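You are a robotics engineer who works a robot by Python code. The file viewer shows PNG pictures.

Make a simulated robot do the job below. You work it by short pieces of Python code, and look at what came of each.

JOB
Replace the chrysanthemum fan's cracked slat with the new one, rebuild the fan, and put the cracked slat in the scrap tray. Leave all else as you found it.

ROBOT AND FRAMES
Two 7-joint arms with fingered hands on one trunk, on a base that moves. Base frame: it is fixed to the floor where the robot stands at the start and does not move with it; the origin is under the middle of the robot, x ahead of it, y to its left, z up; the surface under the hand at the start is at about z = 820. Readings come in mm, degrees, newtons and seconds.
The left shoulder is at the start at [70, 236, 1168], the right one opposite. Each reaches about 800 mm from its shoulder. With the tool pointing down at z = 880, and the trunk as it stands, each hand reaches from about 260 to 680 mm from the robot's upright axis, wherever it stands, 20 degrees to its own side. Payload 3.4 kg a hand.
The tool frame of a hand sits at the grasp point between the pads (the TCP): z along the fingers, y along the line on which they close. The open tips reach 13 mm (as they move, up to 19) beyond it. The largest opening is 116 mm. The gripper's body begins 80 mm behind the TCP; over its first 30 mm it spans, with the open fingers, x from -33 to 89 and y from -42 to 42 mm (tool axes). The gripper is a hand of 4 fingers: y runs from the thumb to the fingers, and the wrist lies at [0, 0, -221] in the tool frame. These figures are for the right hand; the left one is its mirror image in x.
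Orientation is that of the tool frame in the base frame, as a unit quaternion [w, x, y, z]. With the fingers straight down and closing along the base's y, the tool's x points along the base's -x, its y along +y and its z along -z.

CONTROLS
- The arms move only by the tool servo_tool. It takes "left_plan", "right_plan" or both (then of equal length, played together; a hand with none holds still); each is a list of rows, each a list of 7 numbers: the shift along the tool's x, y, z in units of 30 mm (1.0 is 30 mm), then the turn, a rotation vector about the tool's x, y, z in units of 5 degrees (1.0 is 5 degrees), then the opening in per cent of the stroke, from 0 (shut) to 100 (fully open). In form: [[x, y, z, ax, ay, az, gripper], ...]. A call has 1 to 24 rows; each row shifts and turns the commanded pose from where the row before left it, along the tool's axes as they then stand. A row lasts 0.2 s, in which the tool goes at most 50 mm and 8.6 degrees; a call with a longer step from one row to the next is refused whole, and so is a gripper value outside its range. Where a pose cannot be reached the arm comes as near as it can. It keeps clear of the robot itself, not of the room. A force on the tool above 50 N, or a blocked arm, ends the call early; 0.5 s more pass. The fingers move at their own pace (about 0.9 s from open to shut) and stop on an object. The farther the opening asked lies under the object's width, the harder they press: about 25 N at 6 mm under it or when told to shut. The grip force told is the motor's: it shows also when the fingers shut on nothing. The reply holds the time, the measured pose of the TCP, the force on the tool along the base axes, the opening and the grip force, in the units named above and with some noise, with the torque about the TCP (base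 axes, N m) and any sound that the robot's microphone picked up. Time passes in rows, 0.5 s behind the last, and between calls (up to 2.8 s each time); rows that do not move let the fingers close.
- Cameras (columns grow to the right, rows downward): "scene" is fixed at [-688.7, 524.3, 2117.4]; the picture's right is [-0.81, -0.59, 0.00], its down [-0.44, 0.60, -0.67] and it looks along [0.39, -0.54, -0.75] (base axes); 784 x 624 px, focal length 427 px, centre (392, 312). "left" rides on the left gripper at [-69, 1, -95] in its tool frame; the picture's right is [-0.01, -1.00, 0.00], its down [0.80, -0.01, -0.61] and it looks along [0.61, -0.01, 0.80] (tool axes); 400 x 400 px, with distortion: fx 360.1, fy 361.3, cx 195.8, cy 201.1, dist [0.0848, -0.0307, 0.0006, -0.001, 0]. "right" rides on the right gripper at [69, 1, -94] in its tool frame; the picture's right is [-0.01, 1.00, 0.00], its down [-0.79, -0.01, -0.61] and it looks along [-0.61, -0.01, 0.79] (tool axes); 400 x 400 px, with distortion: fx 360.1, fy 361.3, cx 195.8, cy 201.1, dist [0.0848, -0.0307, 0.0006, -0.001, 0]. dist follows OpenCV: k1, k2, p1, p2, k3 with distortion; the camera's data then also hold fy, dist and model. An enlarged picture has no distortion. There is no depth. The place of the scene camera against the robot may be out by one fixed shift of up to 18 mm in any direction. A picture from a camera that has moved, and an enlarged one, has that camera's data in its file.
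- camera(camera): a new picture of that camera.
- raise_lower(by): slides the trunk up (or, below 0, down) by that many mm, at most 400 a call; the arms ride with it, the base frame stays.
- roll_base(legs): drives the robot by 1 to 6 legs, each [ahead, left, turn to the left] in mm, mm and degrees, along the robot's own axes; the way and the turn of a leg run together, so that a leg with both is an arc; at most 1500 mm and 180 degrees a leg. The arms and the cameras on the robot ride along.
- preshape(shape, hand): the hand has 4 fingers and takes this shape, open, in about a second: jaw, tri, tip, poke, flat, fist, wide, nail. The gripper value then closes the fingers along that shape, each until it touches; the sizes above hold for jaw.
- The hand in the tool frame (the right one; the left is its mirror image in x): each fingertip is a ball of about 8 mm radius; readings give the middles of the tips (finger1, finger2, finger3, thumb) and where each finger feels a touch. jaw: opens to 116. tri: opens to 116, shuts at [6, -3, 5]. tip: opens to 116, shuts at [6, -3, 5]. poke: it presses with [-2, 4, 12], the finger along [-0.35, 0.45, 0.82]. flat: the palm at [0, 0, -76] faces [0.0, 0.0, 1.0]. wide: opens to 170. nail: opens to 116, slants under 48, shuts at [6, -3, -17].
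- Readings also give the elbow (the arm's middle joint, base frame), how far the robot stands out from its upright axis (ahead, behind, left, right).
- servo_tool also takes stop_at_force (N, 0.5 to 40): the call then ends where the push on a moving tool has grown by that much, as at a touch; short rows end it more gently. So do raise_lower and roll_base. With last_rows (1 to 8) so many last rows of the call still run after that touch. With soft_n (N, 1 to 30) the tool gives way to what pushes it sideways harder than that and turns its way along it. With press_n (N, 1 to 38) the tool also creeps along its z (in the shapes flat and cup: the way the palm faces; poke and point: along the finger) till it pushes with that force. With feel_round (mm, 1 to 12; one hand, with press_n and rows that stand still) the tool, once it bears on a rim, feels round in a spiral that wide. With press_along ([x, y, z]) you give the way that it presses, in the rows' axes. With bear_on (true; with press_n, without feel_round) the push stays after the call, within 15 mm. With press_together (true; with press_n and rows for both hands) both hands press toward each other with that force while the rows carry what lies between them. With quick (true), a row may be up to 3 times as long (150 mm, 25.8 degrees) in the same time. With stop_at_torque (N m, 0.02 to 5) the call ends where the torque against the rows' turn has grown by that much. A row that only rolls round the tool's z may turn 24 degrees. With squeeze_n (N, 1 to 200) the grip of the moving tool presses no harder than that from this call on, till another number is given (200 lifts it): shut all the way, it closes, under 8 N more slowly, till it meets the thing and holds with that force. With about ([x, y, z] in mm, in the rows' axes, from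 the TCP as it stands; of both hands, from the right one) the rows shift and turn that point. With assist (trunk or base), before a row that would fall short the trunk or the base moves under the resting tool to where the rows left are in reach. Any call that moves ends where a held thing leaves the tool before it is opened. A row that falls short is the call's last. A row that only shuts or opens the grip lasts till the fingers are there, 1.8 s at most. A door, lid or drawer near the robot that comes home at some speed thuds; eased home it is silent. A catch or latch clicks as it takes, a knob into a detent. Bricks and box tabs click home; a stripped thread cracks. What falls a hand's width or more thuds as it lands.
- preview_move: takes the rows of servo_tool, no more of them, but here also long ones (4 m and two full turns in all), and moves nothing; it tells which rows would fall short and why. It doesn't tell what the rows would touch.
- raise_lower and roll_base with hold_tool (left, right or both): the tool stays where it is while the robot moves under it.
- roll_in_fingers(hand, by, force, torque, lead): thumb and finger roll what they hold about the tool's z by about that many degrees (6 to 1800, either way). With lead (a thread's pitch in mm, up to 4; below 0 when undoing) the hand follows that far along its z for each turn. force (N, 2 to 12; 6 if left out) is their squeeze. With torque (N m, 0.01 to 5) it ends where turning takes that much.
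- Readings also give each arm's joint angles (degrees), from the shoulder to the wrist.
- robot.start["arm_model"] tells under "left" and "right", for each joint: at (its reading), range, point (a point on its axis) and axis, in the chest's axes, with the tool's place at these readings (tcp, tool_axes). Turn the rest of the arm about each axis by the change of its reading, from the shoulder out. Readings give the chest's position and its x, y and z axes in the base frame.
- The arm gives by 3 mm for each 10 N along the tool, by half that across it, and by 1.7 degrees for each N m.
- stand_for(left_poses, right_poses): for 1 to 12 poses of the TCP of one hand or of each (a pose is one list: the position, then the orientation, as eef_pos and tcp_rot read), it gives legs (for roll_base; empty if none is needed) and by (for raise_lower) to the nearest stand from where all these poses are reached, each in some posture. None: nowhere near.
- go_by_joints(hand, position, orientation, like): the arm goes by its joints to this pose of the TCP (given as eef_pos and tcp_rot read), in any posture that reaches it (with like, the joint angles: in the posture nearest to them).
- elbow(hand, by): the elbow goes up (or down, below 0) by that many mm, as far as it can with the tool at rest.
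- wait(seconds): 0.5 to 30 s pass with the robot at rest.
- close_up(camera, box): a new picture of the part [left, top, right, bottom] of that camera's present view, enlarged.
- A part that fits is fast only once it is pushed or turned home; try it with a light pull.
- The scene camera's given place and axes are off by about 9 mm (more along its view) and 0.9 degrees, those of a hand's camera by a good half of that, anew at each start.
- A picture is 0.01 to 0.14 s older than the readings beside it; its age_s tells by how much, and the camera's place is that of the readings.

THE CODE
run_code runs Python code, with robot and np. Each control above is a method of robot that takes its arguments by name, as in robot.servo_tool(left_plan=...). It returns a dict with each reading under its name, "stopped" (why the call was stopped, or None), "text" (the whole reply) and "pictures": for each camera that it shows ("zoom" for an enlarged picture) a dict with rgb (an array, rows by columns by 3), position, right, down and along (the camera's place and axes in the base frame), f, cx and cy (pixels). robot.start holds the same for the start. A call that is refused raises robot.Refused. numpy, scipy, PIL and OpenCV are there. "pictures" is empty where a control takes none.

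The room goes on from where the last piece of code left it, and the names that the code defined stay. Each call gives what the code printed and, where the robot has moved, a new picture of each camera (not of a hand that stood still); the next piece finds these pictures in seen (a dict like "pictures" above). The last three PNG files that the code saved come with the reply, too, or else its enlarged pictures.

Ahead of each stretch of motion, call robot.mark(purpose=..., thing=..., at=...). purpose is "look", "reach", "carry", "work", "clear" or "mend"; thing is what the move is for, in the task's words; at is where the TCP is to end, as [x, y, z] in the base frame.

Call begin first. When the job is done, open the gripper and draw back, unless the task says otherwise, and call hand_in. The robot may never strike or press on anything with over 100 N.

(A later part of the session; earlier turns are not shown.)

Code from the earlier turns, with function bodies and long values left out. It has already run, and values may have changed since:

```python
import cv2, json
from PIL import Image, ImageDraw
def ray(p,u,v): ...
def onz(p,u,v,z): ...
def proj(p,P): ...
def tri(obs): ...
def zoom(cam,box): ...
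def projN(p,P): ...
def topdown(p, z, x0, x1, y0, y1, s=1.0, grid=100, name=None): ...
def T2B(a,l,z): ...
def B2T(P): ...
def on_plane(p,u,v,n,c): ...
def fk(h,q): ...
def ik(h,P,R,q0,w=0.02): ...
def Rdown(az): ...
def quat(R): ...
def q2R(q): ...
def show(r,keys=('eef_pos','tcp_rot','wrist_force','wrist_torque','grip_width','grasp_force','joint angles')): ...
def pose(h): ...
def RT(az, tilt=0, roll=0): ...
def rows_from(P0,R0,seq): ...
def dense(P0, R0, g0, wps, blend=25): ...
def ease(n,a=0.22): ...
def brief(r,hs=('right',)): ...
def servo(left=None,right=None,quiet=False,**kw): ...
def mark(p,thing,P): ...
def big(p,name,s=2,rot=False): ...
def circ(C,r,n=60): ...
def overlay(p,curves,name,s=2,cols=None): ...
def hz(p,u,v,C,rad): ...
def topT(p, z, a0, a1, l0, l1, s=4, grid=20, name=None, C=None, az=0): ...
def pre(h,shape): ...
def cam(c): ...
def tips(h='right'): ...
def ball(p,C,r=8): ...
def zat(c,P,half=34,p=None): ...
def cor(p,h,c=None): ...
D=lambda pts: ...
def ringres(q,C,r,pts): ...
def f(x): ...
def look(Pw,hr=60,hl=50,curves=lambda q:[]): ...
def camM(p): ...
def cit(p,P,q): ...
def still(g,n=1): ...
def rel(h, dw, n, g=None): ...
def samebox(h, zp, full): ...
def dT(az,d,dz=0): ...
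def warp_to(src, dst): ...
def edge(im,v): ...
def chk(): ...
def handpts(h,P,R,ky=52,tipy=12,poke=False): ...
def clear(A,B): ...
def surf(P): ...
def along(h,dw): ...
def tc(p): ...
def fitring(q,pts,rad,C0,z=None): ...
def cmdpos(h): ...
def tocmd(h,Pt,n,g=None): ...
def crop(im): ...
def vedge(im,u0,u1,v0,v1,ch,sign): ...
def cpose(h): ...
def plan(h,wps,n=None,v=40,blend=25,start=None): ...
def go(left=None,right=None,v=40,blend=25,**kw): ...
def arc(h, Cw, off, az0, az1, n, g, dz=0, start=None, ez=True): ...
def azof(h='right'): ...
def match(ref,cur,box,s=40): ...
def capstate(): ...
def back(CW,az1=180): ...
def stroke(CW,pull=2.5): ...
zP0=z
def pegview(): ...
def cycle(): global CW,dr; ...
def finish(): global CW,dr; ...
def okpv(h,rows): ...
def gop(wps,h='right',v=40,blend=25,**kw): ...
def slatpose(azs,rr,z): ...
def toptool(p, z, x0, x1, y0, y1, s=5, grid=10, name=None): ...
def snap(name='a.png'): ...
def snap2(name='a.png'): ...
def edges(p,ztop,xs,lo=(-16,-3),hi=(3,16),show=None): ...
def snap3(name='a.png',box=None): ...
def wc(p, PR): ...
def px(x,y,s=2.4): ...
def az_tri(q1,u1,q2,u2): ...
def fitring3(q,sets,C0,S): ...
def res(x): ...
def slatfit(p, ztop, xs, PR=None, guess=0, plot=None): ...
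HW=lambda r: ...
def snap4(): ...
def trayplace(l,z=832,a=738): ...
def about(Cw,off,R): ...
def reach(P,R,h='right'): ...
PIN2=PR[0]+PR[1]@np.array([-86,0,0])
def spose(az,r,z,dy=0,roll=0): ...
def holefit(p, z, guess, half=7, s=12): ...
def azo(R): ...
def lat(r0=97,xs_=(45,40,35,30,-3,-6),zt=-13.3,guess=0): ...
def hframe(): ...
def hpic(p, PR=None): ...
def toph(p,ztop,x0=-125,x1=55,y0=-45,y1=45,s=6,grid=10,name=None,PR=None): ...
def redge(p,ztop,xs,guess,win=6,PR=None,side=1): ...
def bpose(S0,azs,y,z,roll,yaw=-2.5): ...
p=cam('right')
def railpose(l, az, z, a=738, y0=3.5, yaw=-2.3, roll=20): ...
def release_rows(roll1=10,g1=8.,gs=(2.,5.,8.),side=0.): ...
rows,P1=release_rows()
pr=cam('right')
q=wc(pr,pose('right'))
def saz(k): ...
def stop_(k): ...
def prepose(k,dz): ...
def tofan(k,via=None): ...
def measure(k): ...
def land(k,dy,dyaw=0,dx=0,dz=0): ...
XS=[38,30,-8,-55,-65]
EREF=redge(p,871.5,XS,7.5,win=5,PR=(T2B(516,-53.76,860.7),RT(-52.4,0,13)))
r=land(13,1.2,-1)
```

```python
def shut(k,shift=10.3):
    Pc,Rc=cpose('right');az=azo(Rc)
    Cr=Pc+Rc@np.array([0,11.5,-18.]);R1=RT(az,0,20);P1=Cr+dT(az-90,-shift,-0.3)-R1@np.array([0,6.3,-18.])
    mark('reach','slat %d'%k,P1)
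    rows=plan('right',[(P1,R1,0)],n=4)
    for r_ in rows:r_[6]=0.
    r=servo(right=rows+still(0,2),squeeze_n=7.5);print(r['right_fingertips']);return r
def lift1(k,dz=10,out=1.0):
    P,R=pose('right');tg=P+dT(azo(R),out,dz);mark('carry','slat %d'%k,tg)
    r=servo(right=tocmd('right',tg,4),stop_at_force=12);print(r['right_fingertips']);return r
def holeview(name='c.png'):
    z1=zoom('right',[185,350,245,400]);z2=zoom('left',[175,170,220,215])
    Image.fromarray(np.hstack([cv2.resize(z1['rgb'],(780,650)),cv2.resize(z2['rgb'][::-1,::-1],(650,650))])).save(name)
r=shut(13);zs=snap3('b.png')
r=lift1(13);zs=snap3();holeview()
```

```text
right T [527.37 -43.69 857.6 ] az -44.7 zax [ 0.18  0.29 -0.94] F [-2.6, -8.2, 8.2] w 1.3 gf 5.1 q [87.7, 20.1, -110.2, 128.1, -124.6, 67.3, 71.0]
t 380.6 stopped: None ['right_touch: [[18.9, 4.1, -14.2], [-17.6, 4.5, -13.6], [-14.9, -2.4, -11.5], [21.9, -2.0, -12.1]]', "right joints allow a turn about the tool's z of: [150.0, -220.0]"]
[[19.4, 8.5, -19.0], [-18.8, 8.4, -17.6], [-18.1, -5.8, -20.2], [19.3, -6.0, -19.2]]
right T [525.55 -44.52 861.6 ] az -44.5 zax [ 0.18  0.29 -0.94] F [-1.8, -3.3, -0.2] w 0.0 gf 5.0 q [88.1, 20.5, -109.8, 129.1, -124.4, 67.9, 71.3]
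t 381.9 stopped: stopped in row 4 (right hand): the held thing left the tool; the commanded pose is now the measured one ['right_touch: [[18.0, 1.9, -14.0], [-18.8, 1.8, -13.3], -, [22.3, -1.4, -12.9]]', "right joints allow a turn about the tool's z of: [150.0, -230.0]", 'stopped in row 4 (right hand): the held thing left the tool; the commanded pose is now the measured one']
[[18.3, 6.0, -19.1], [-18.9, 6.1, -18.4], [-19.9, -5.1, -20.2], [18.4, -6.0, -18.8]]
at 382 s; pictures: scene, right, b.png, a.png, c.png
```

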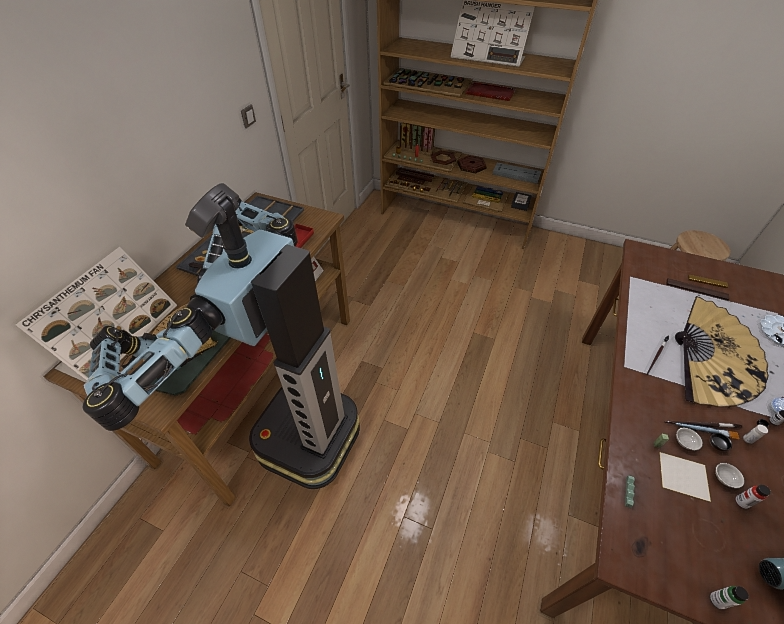

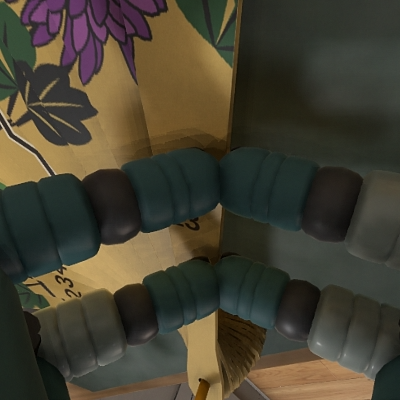

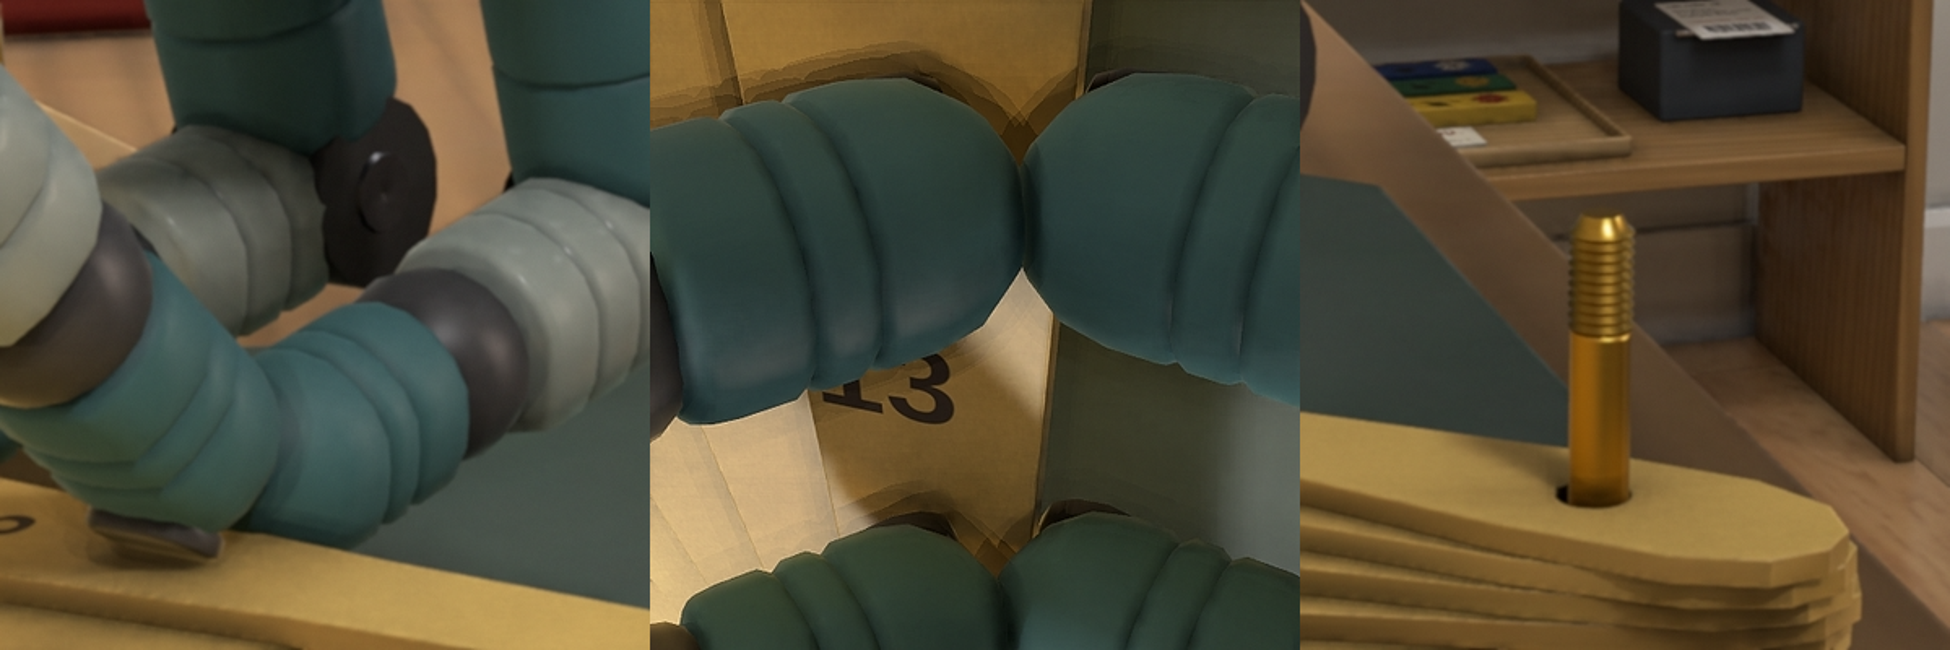

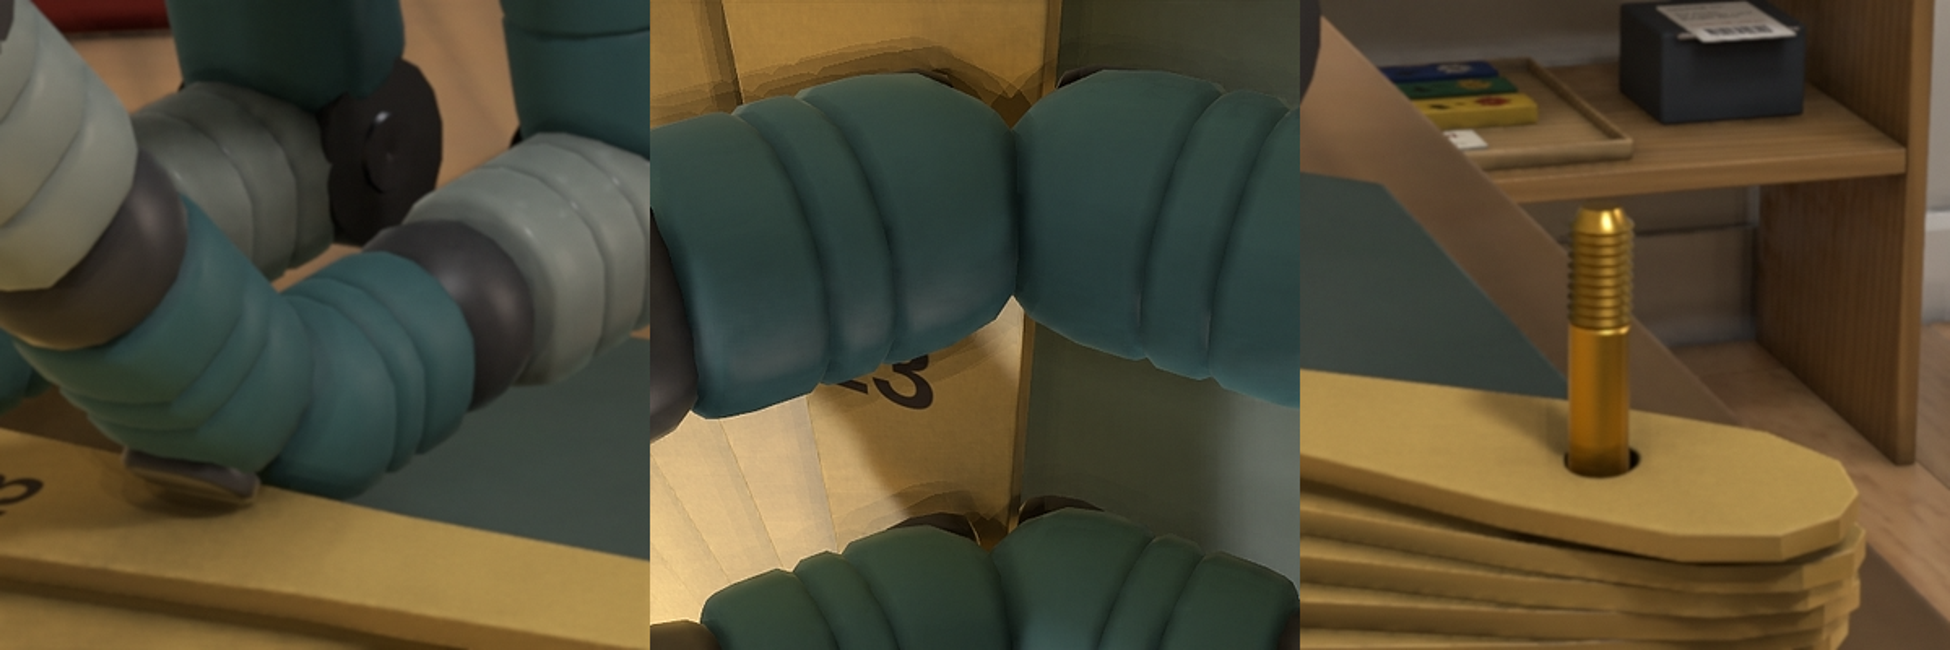

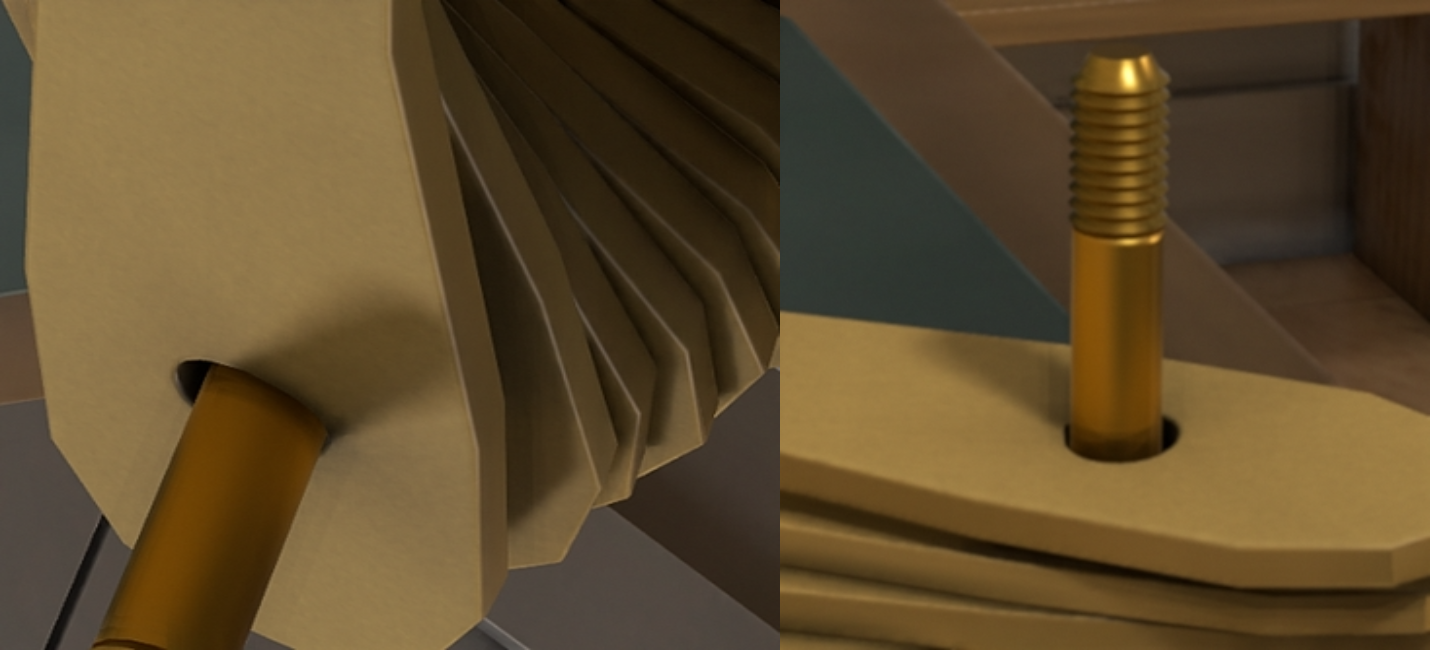

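```python
pr=cam('right');print(redge(pr,870.5,XS,7.5,win=5));toph(pr,870.5,name='b.png')
P,R=pose('right');print(B2T(P),azo(R))
zz=zoom('left',[150,80,260,190]);Image.fromarray(np.hstack([zz['rgb'][::-1,::-1],zP0['rgb'][::-1,::-1]])).save('c.png')
```

```text
[[ 38.     7.3    4.96]
 [ 30.     6.1    3.22]
 [ -8.     5.1    2.65]
 [-55.     5.7    4.08]
 [-65.     5.8    2.44]]
[525.55 -44.52 861.6 ] -44.51806548154664
at 382 s; pictures: b.png, c.png
```

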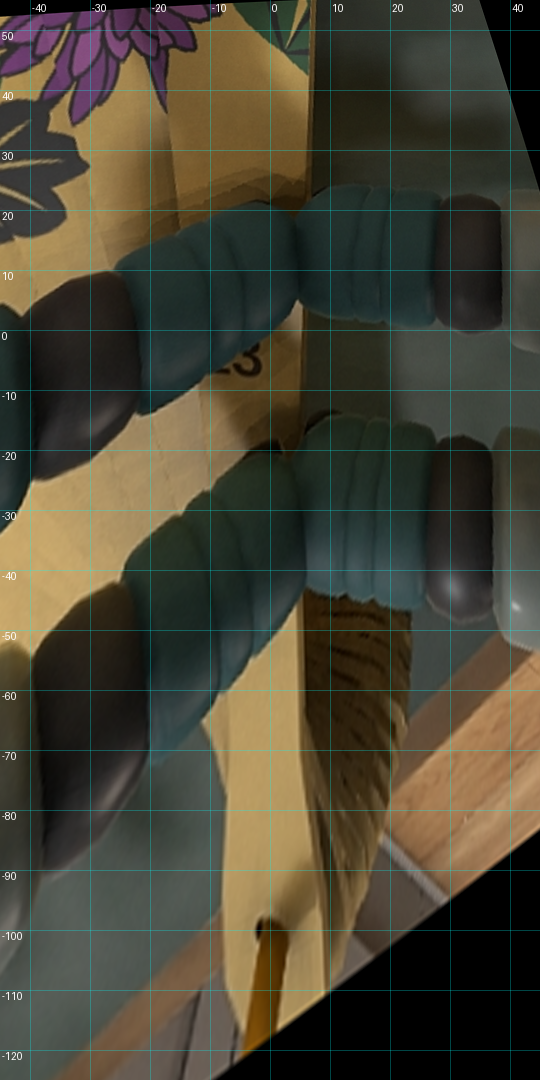

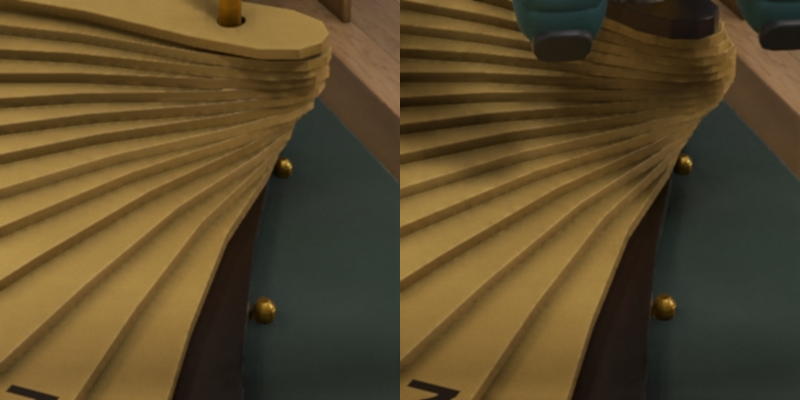

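```python
ROLL=21
def land(k,dy,dyaw=0,dx=0,dz=0,n=5,why='reach'):
    P,R=pose('right');az=azo(R)
    Pt=P*np.array([1,1,0])+dT(az-90,dy,stop_(k)-14.2+dz)+dT(az,dx);Rt=RT(az+dyaw,0,ROLL)
    mark(why,'slat %d'%k,Pt)
    rows=plan('right',[(Pt,Rt,5.5)],n=n)
    for r_ in rows:r_[6]=5.5
    r=servo(right=rows,stop_at_force=15);print(r['right_fingertips']);return r
EREF2=EREF.copy();EREF[:,1]+=1.6
r=land(13,-2.6,0.7,dx=-0.5,why='mend');E=measure(13);zs=snap3()
```

```text
right T [527.47 -42.79 858.3 ] az -44.1 zax [ 0.19  0.31 -0.93] F [0.7, -0.8, 8.2] w 7.2 gf 0.1 q [87.4, 20.8, -110.6, 129.2, -126.8, 67.1, 71.5]
t 383.6 stopped: None ['right_touch: [[18.8, 3.3, -14.6], -, [-18.0, -8.4, -8.6], [21.4, -7.9, -8.8]]', "right joints allow a turn about the tool's z of: [150.0, -210.0]"]
[[18.9, 11.2, -17.6], [-19.0, 11.3, -16.8], [-19.6, -10.9, -18.0], [19.2, -10.4, -17.8]]
[[ 38.     9.6    5.08  -0.7 ]
 [ 30.     9.     3.39  -1.  ]
 [ -8.     7.5    3.72  -1.1 ]
 [-55.     6.7    3.51  -1.5 ]
 [-65.     7.     3.55  -1.1 ]]
at 384 s; pictures: scene, right, b.png, a.png
```

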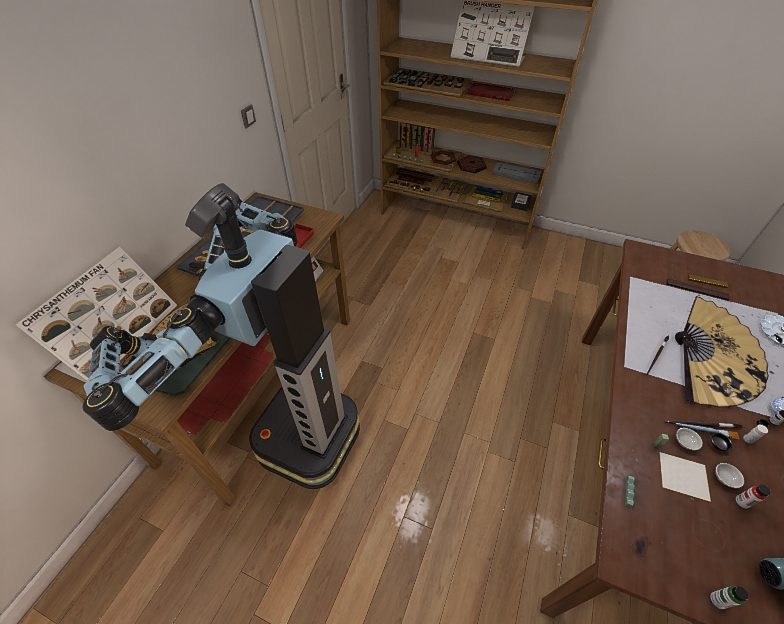

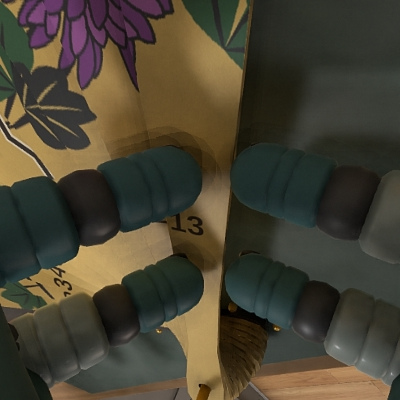

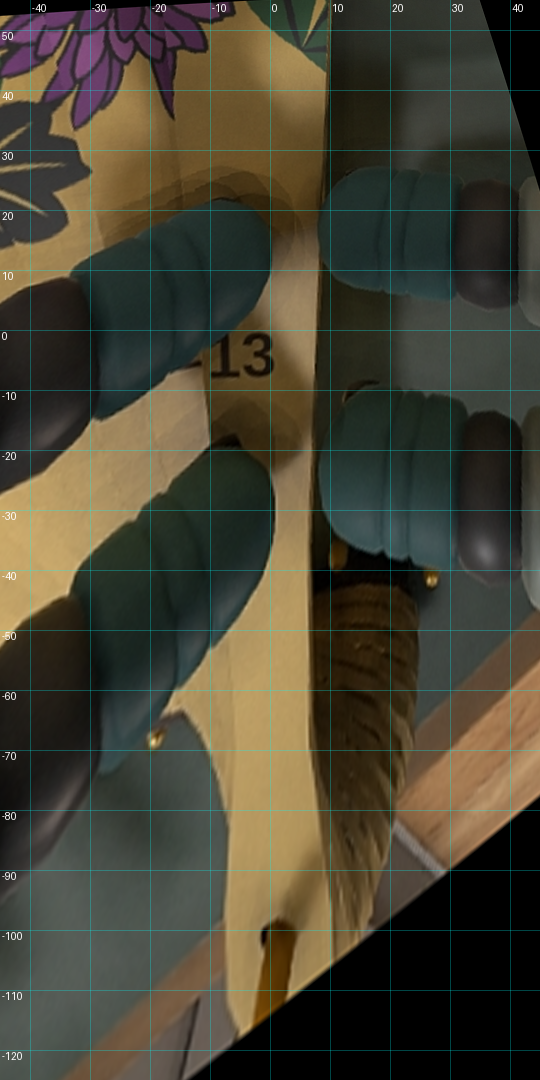

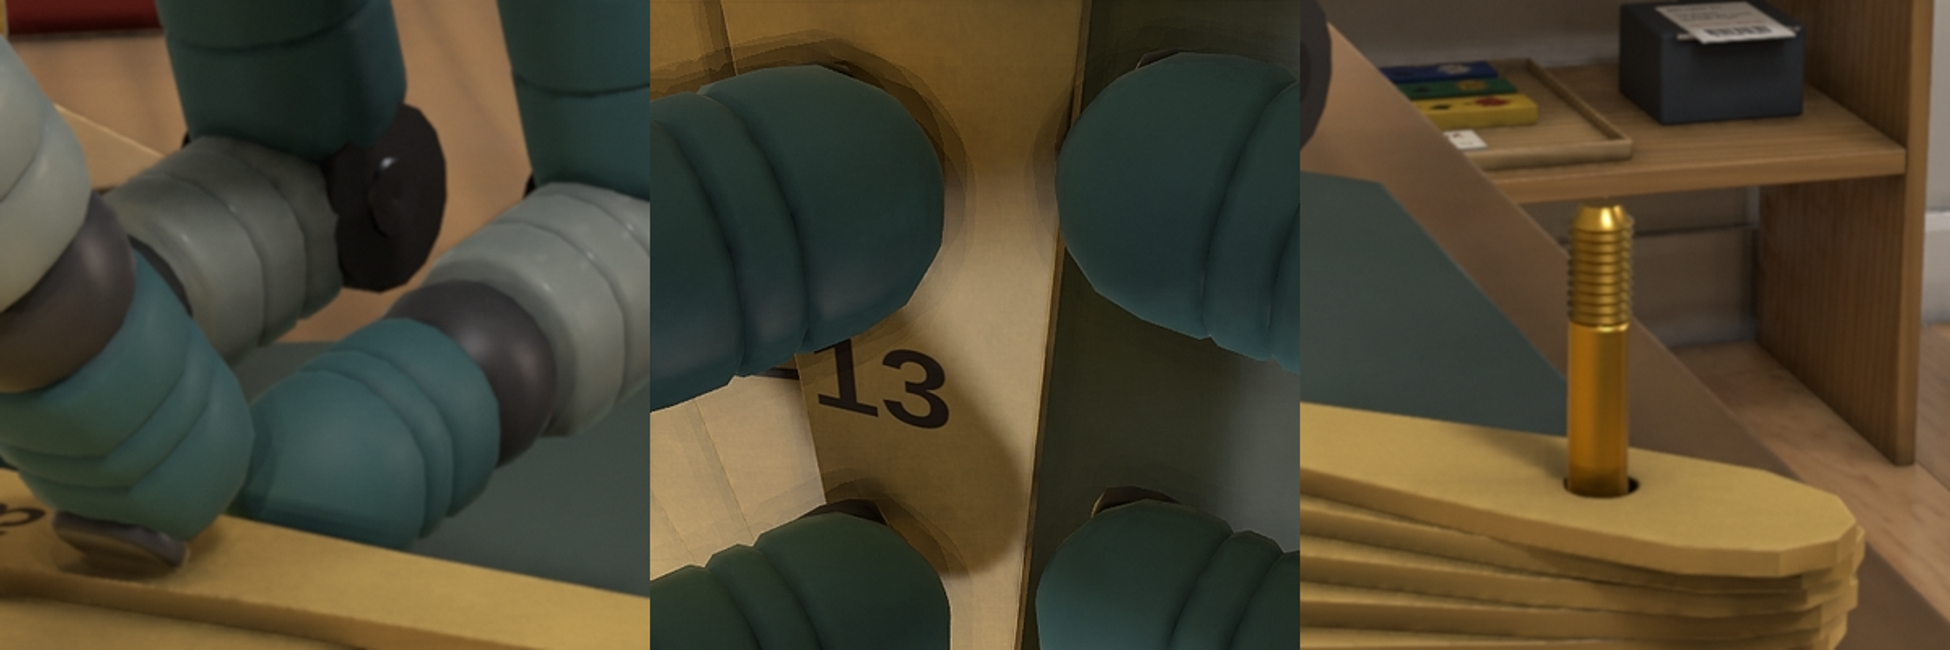

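```python
def shut(k,extra=0.,roll=22.5):
    Pc,Rc=cpose('right');az=azo(Rc)
    L0=Pc+Rc@np.array([0,-8.3,-9.]);R1=RT(az,0,roll);P1=L0-R1@np.array([0,-2.05,-10.])+dT(az-90,-extra)
    mark('reach','slat %d'%k,P1);print('shift',((P1-Pc)@dT(az-90,1)).round(1),(P1-Pc)[2].round(1))
    rows=plan('right',[(P1,R1,0)],n=4)
    for r_,g in zip(rows,[5.5,2.5,0,0]):r_[6]=float(g)
    r=servo(right=rows+still(0,3),squeeze_n=7.5);print(r['right_fingertips']);return r
r=shut(13,0.3);zs=snap3('a.png');toph(cam('right'),869.5,name='b.png')
```

```text
shift -6.7 1.4
right T [528.58 -39.66 857.5 ] az -44.1 zax [ 0.2   0.32 -0.93] F [-3.9, -8.6, 5.8] w 2.0 gf 8.1 q [87.1, 20.4, -110.6, 128.7, -128.0, 66.9, 71.8]
t 385.6 stopped: None ['right_touch: [[19.4, 5.2, -14.0], [-18.1, 4.6, -13.9], -, [22.9, -3.3, -12.1]]', "right joints allow a turn about the tool's z of: [150.0, -200.0]"]
[[18.7, 6.1, -18.8], [-19.1, 6.7, -19.2], [-17.8, -5.5, -19.7], [18.9, -7.2, -18.8]]
at 386 s; pictures: scene, right, a.png, b.png
```

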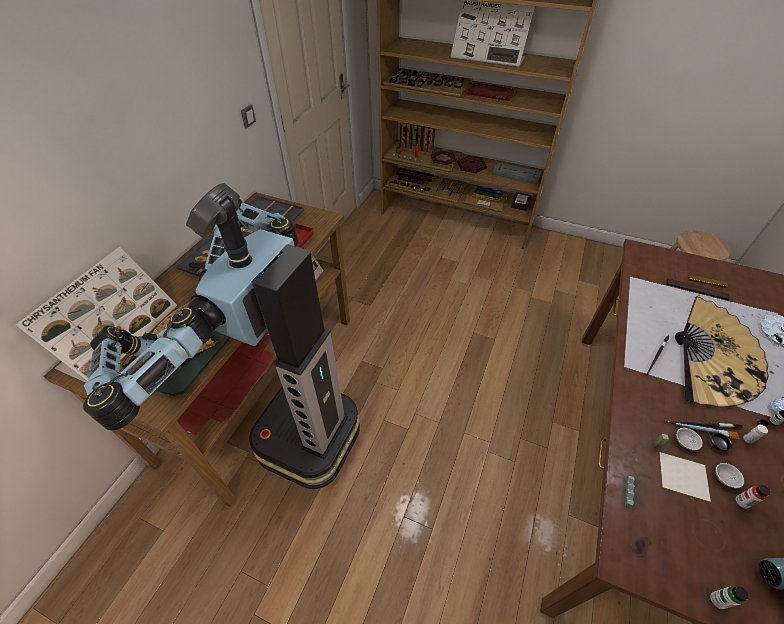

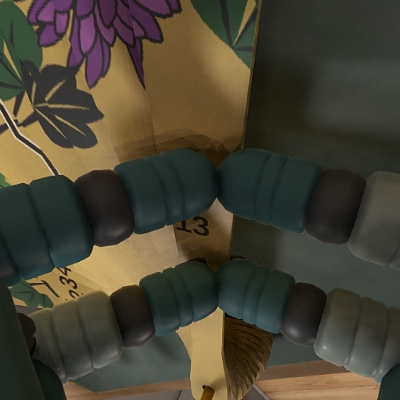

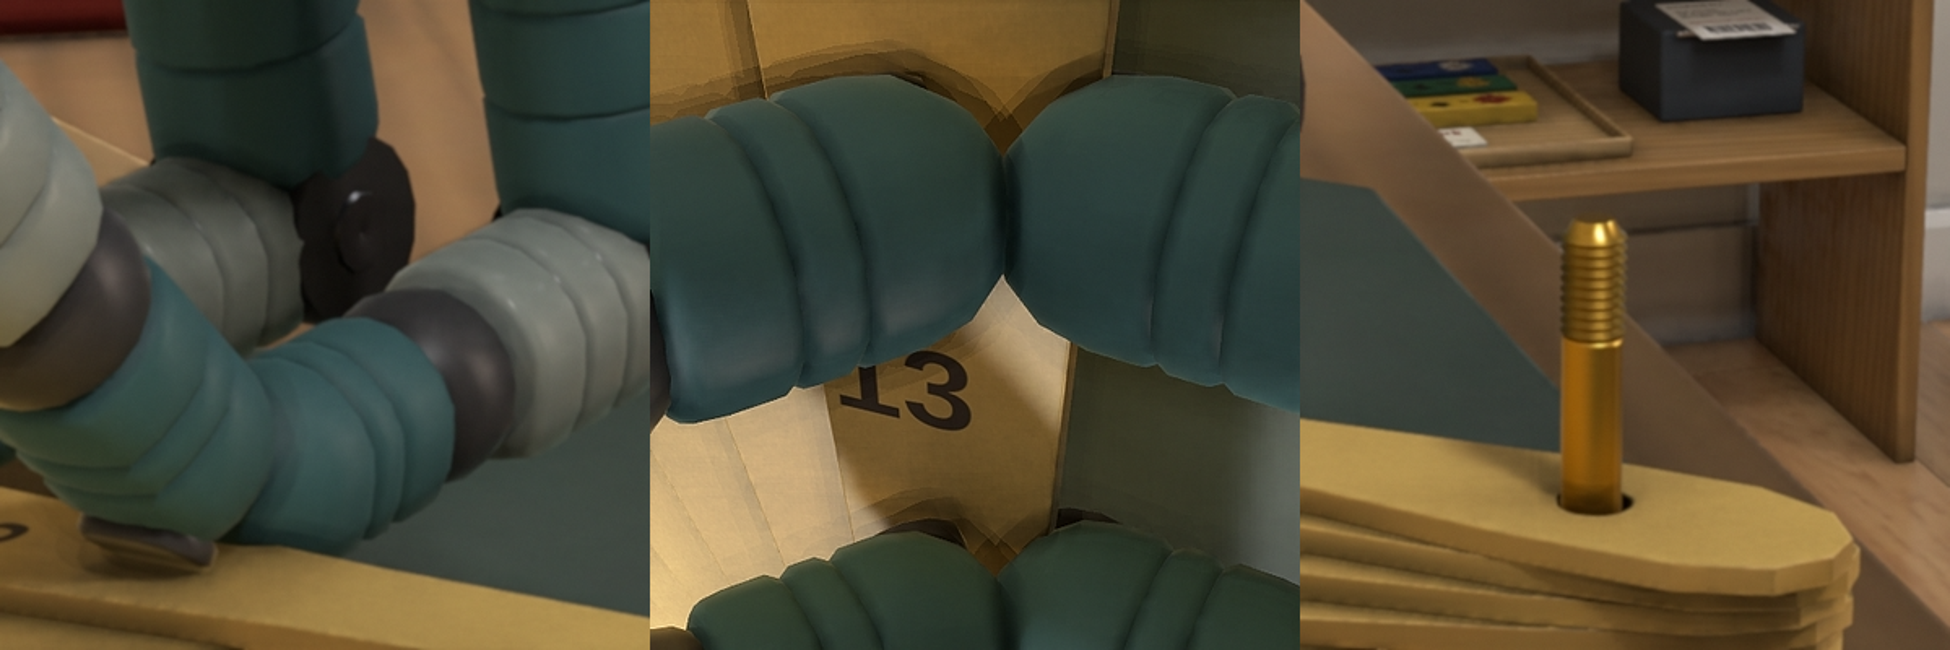

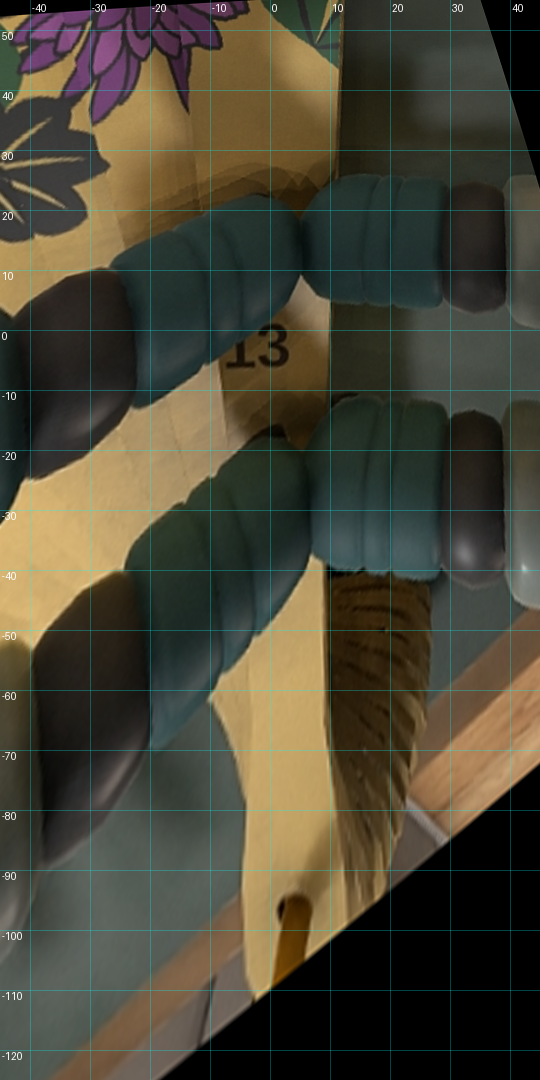

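```python
Pc,Rc=cpose('right');az=azo(Rc);print(B2T(Pc),az)
off=np.array([0,-3.6,-10.3]);L0=Pc+Rc@off;R1=RT(az,0,15);P1=L0-R1@off+np.array([0,0,0.5])
mark('reach','slat 13',P1)
r=servo(right=plan('right',[(P1,R1,0)],n=3)+still(0,2));print(r['right_fingertips'])
zs=snap3('a.png');toph(cam('right'),869.5,name='b.png')
```

```text
[531.09 -37.52 856.31] -44.134671934001275
right T [528.47 -40.15 857.1 ] az -44.1 zax [ 0.13  0.23 -0.96] F [-2.7, -5.5, 1.4] w 1.0 gf 8.1 q [87.9, 17.9, -108.3, 124.0, -116.8, 68.6, 66.1]
t 386.7 stopped: None ['right_touch: [[18.1, 4.7, -14.4], [-19.0, 3.8, -12.5], -, [21.5, -2.2, -14.1]]', "right joints allow a turn about the tool's z of: [150.0, -250.0]"]
[[18.7, 6.1, -18.8], [-19.1, 6.7, -19.2], [-19.6, -4.3, -21.1], [19.2, -5.8, -20.1]]
at 387 s; pictures: scene, right, a.png, b.png
```

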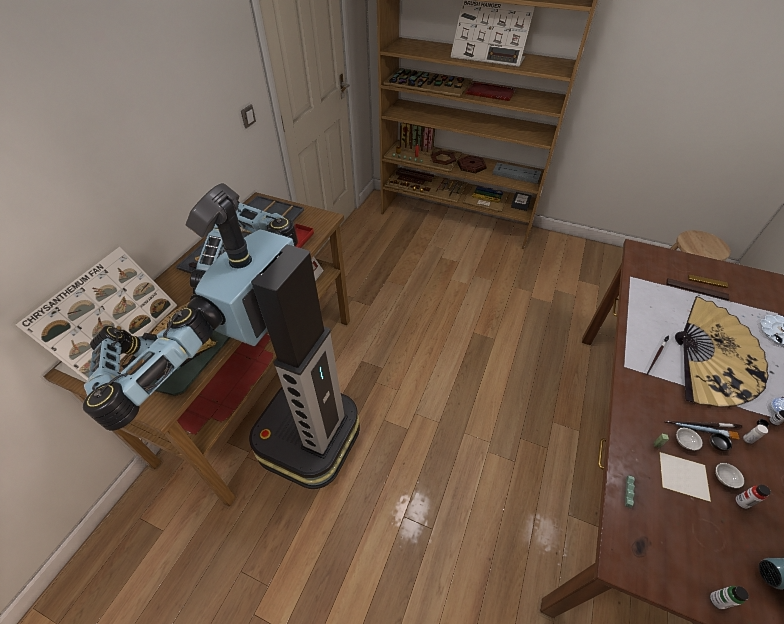

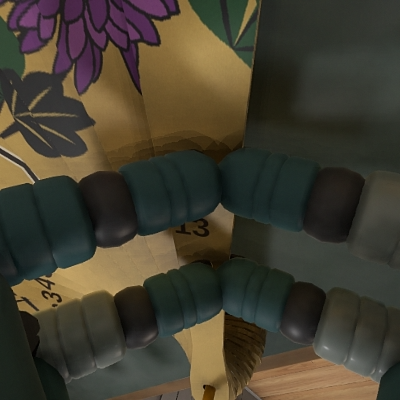

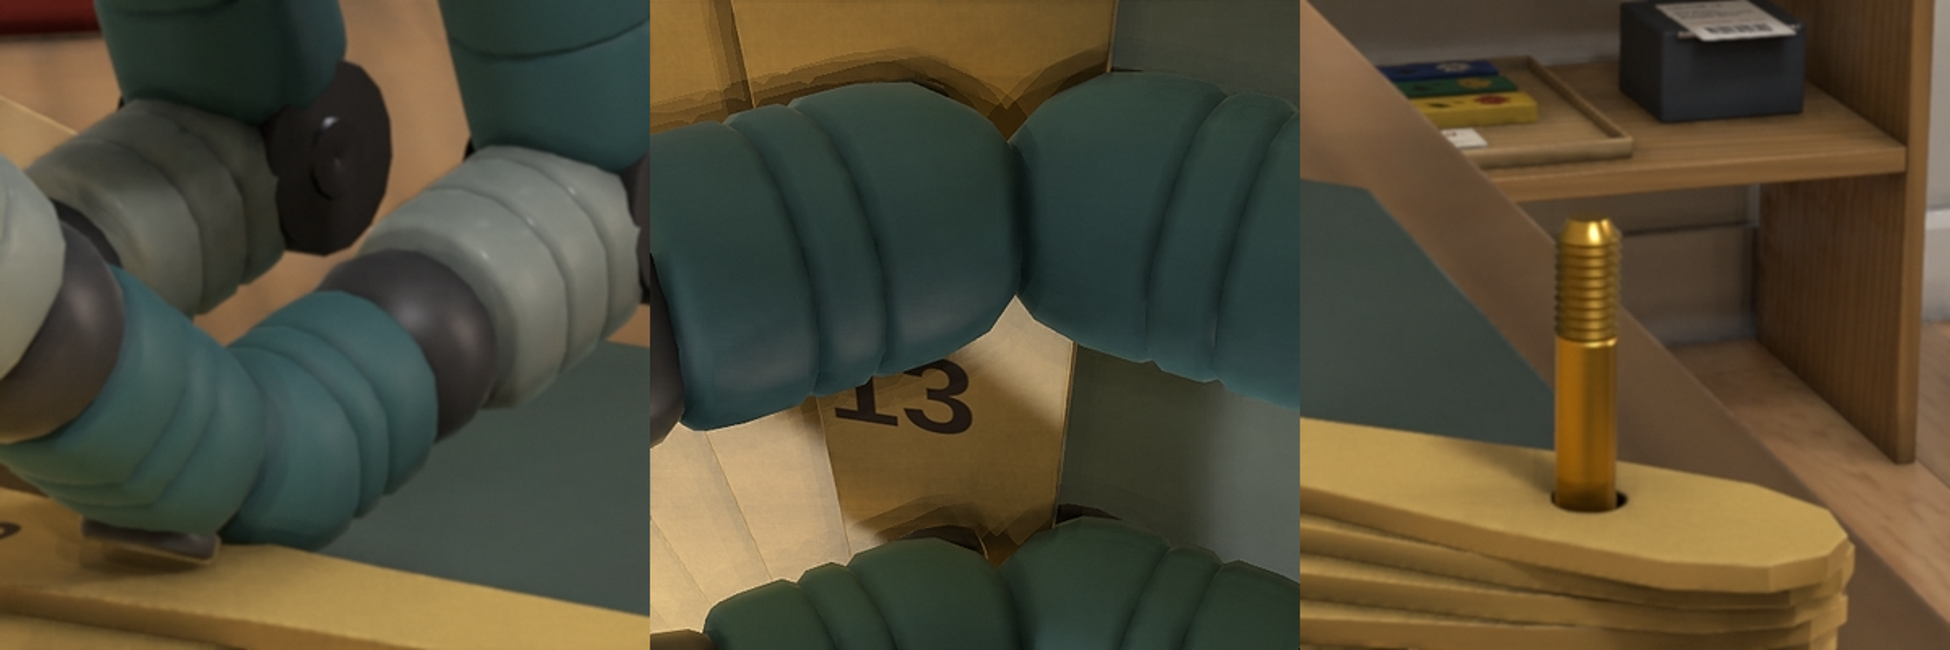

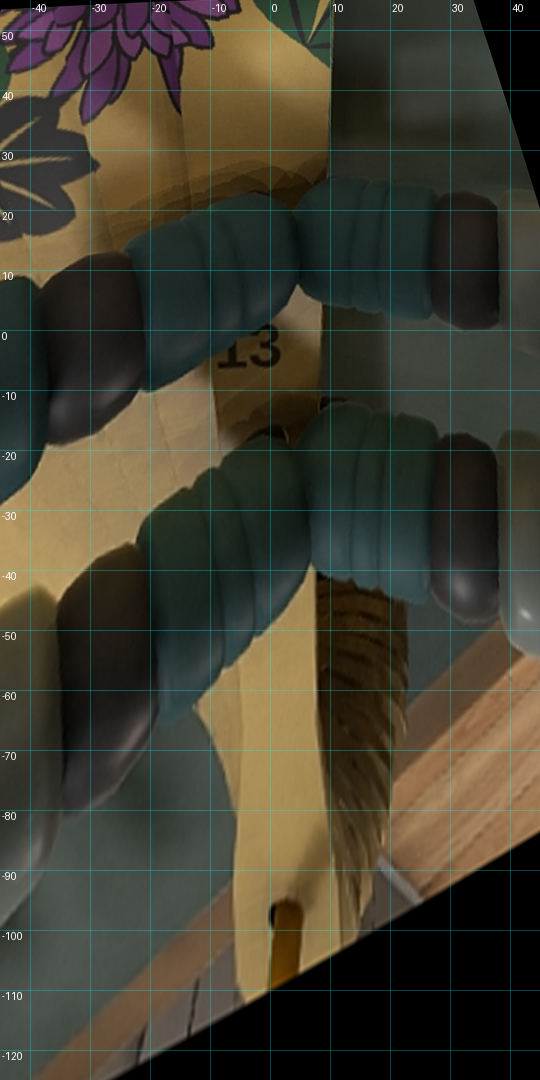

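```python
Pc,Rc=cpose('right');az=azo(Rc);print(B2T(Pc),az,HW(80),HW(118))
off=np.array([-12,-3.,-10.3]);L0=Pc+Rc@off;R1=RT(az+7,0,19);P1=L0-R1@off+np.array([0,0,-2.0])
mark('reach','slat 13',P1)
r=servo(right=plan('right',[(P1,R1,0)],n=4)+still(0,2),squeeze_n=12);print(r['right_fingertips'])
zs=snap3('a.png');toph(cam('right'),869.5,name='b.png')
```

```text
[530.6  -38.24 856.57] -44.063231129679856 8.58235294117647 11.515
right T [528.91 -40.45 858.4 ] az -37.7 zax [ 0.14  0.29 -0.95] F [-7.5, -7.1, 7.6] w 0.0 gf 11.6 q [88.2, 20.3, -109.7, 126.2, -120.5, 65.0, 61.1]
t 388.0 stopped: None ['right_touch: [[18.9, 4.5, -13.3], -, -, -]', "right joints allow a turn about the tool's z of: [160.0, -240.0]"]
[[19.1, 6.7, -19.0], [-18.7, 3.4, -17.4], [-19.6, -4.3, -21.1], [18.9, -4.0, -21.1]]
at 388 s; pictures: scene, right, a.png, b.png
```

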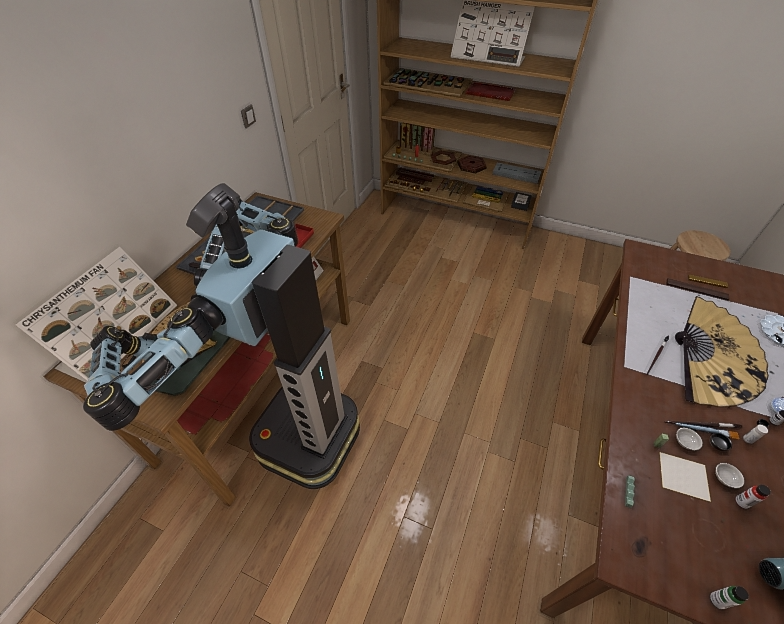

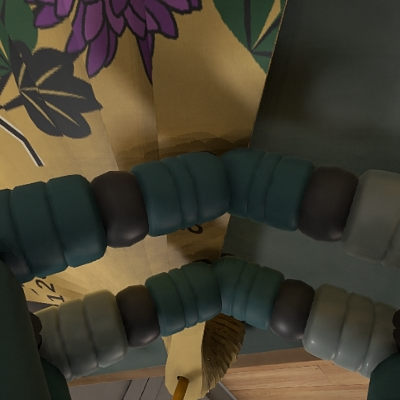

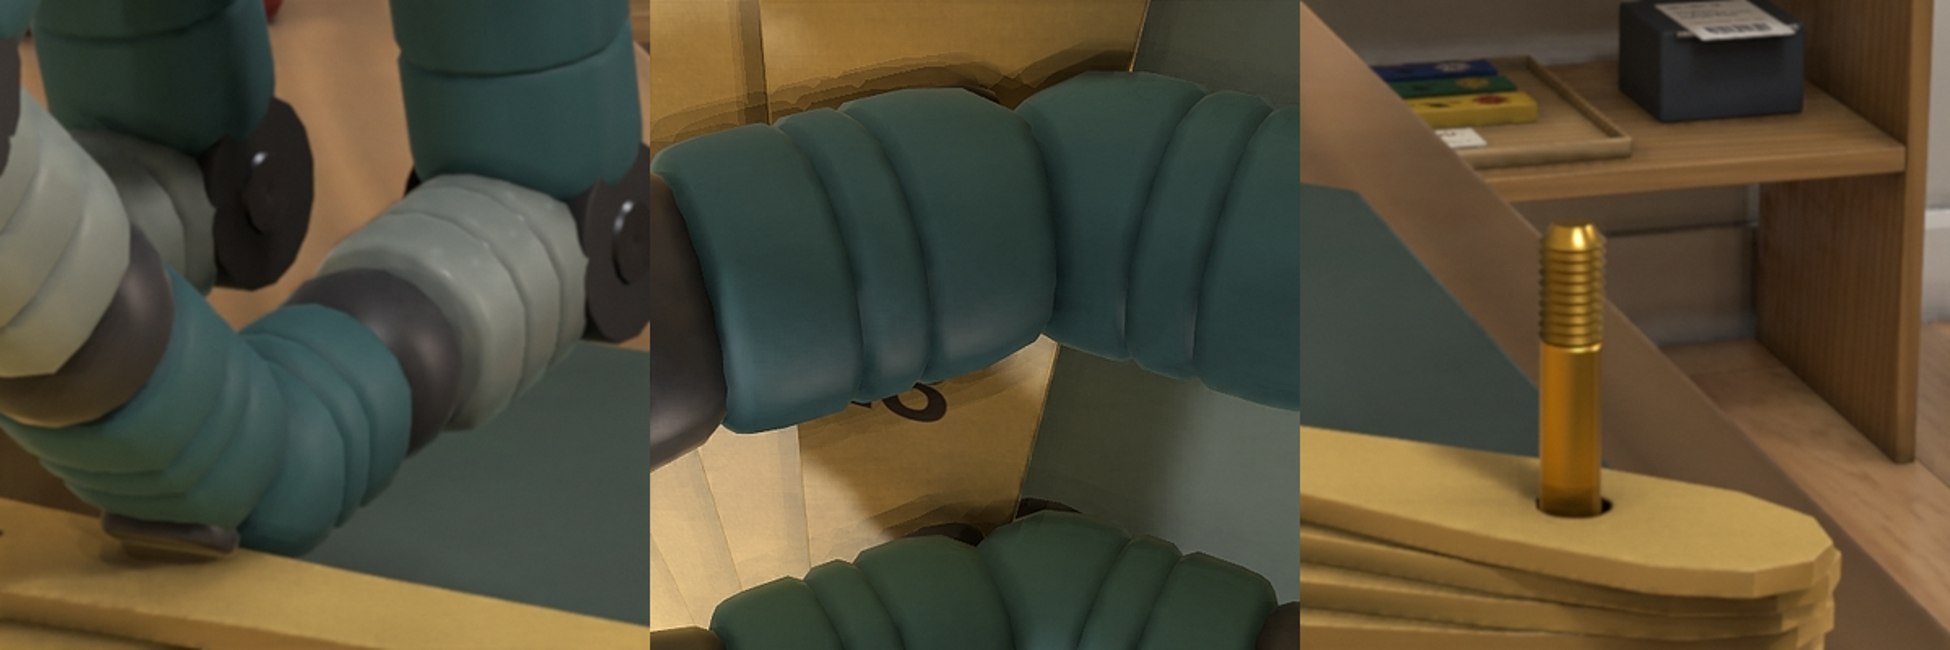

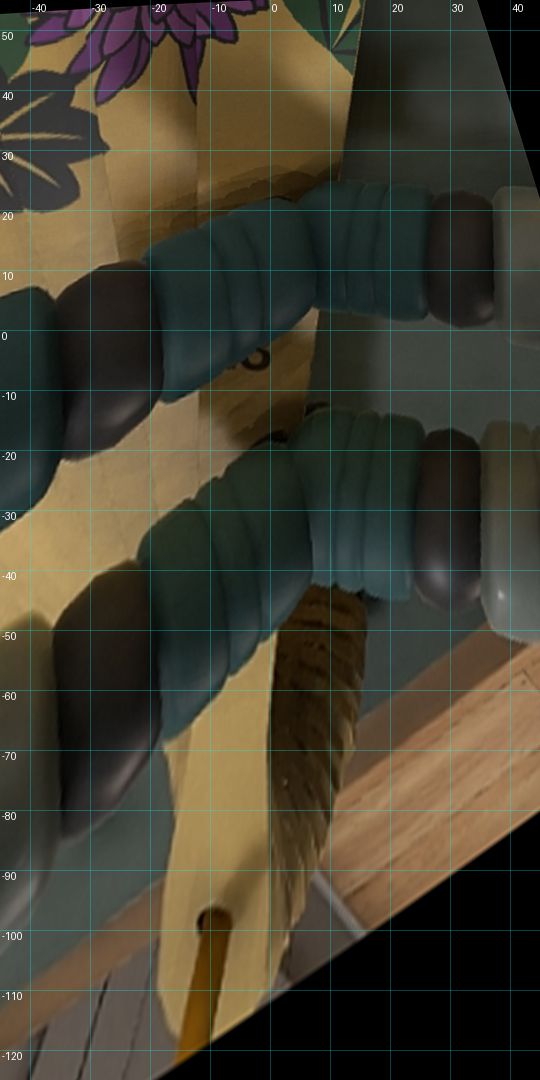

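```python
Pc,Rc=cpose('right');az=azo(Rc);print(B2T(Pc),az)
off=np.array([0,-1.5,-12.]);L0=Pc+Rc@off;R1=RT(az,0,7);P1=L0-R1@off+dT(az-90,0.7,-0.3)
mark('reach','slat 13',P1)
r=servo(right=plan('right',[(P1,R1,0)],n=4)+still(0,2));print(r['right_fingertips'])
zs=snap3('a.png');toph(cam('right'),869.5,name='b.png')
```

```text
[531.8  -36.39 855.01] -37.677653117616615
right T [528.76 -41.14 855.7 ] az -37.1 zax [ 0.05  0.12 -0.99] F [-4.0, -5.3, 7.0] w 0.0 gf 12.1 q [90.3, 14.5, -108.0, 117.9, -104.5, 69.4, 53.1]
t 389.3 stopped: None ['right_touch: [[21.4, 6.1, -13.2], [-16.6, 0.8, -14.4], -, [20.6, 0.2, -14.6]]', "right joints allow a turn about the tool's z of: [150.0, -220.0]"]
[[18.0, 6.3, -17.9], [-18.7, 3.4, -17.4], [-19.6, -4.3, -21.1], [18.8, -3.8, -20.7]]
at 389 s; pictures: scene, right, a.png, b.png
```

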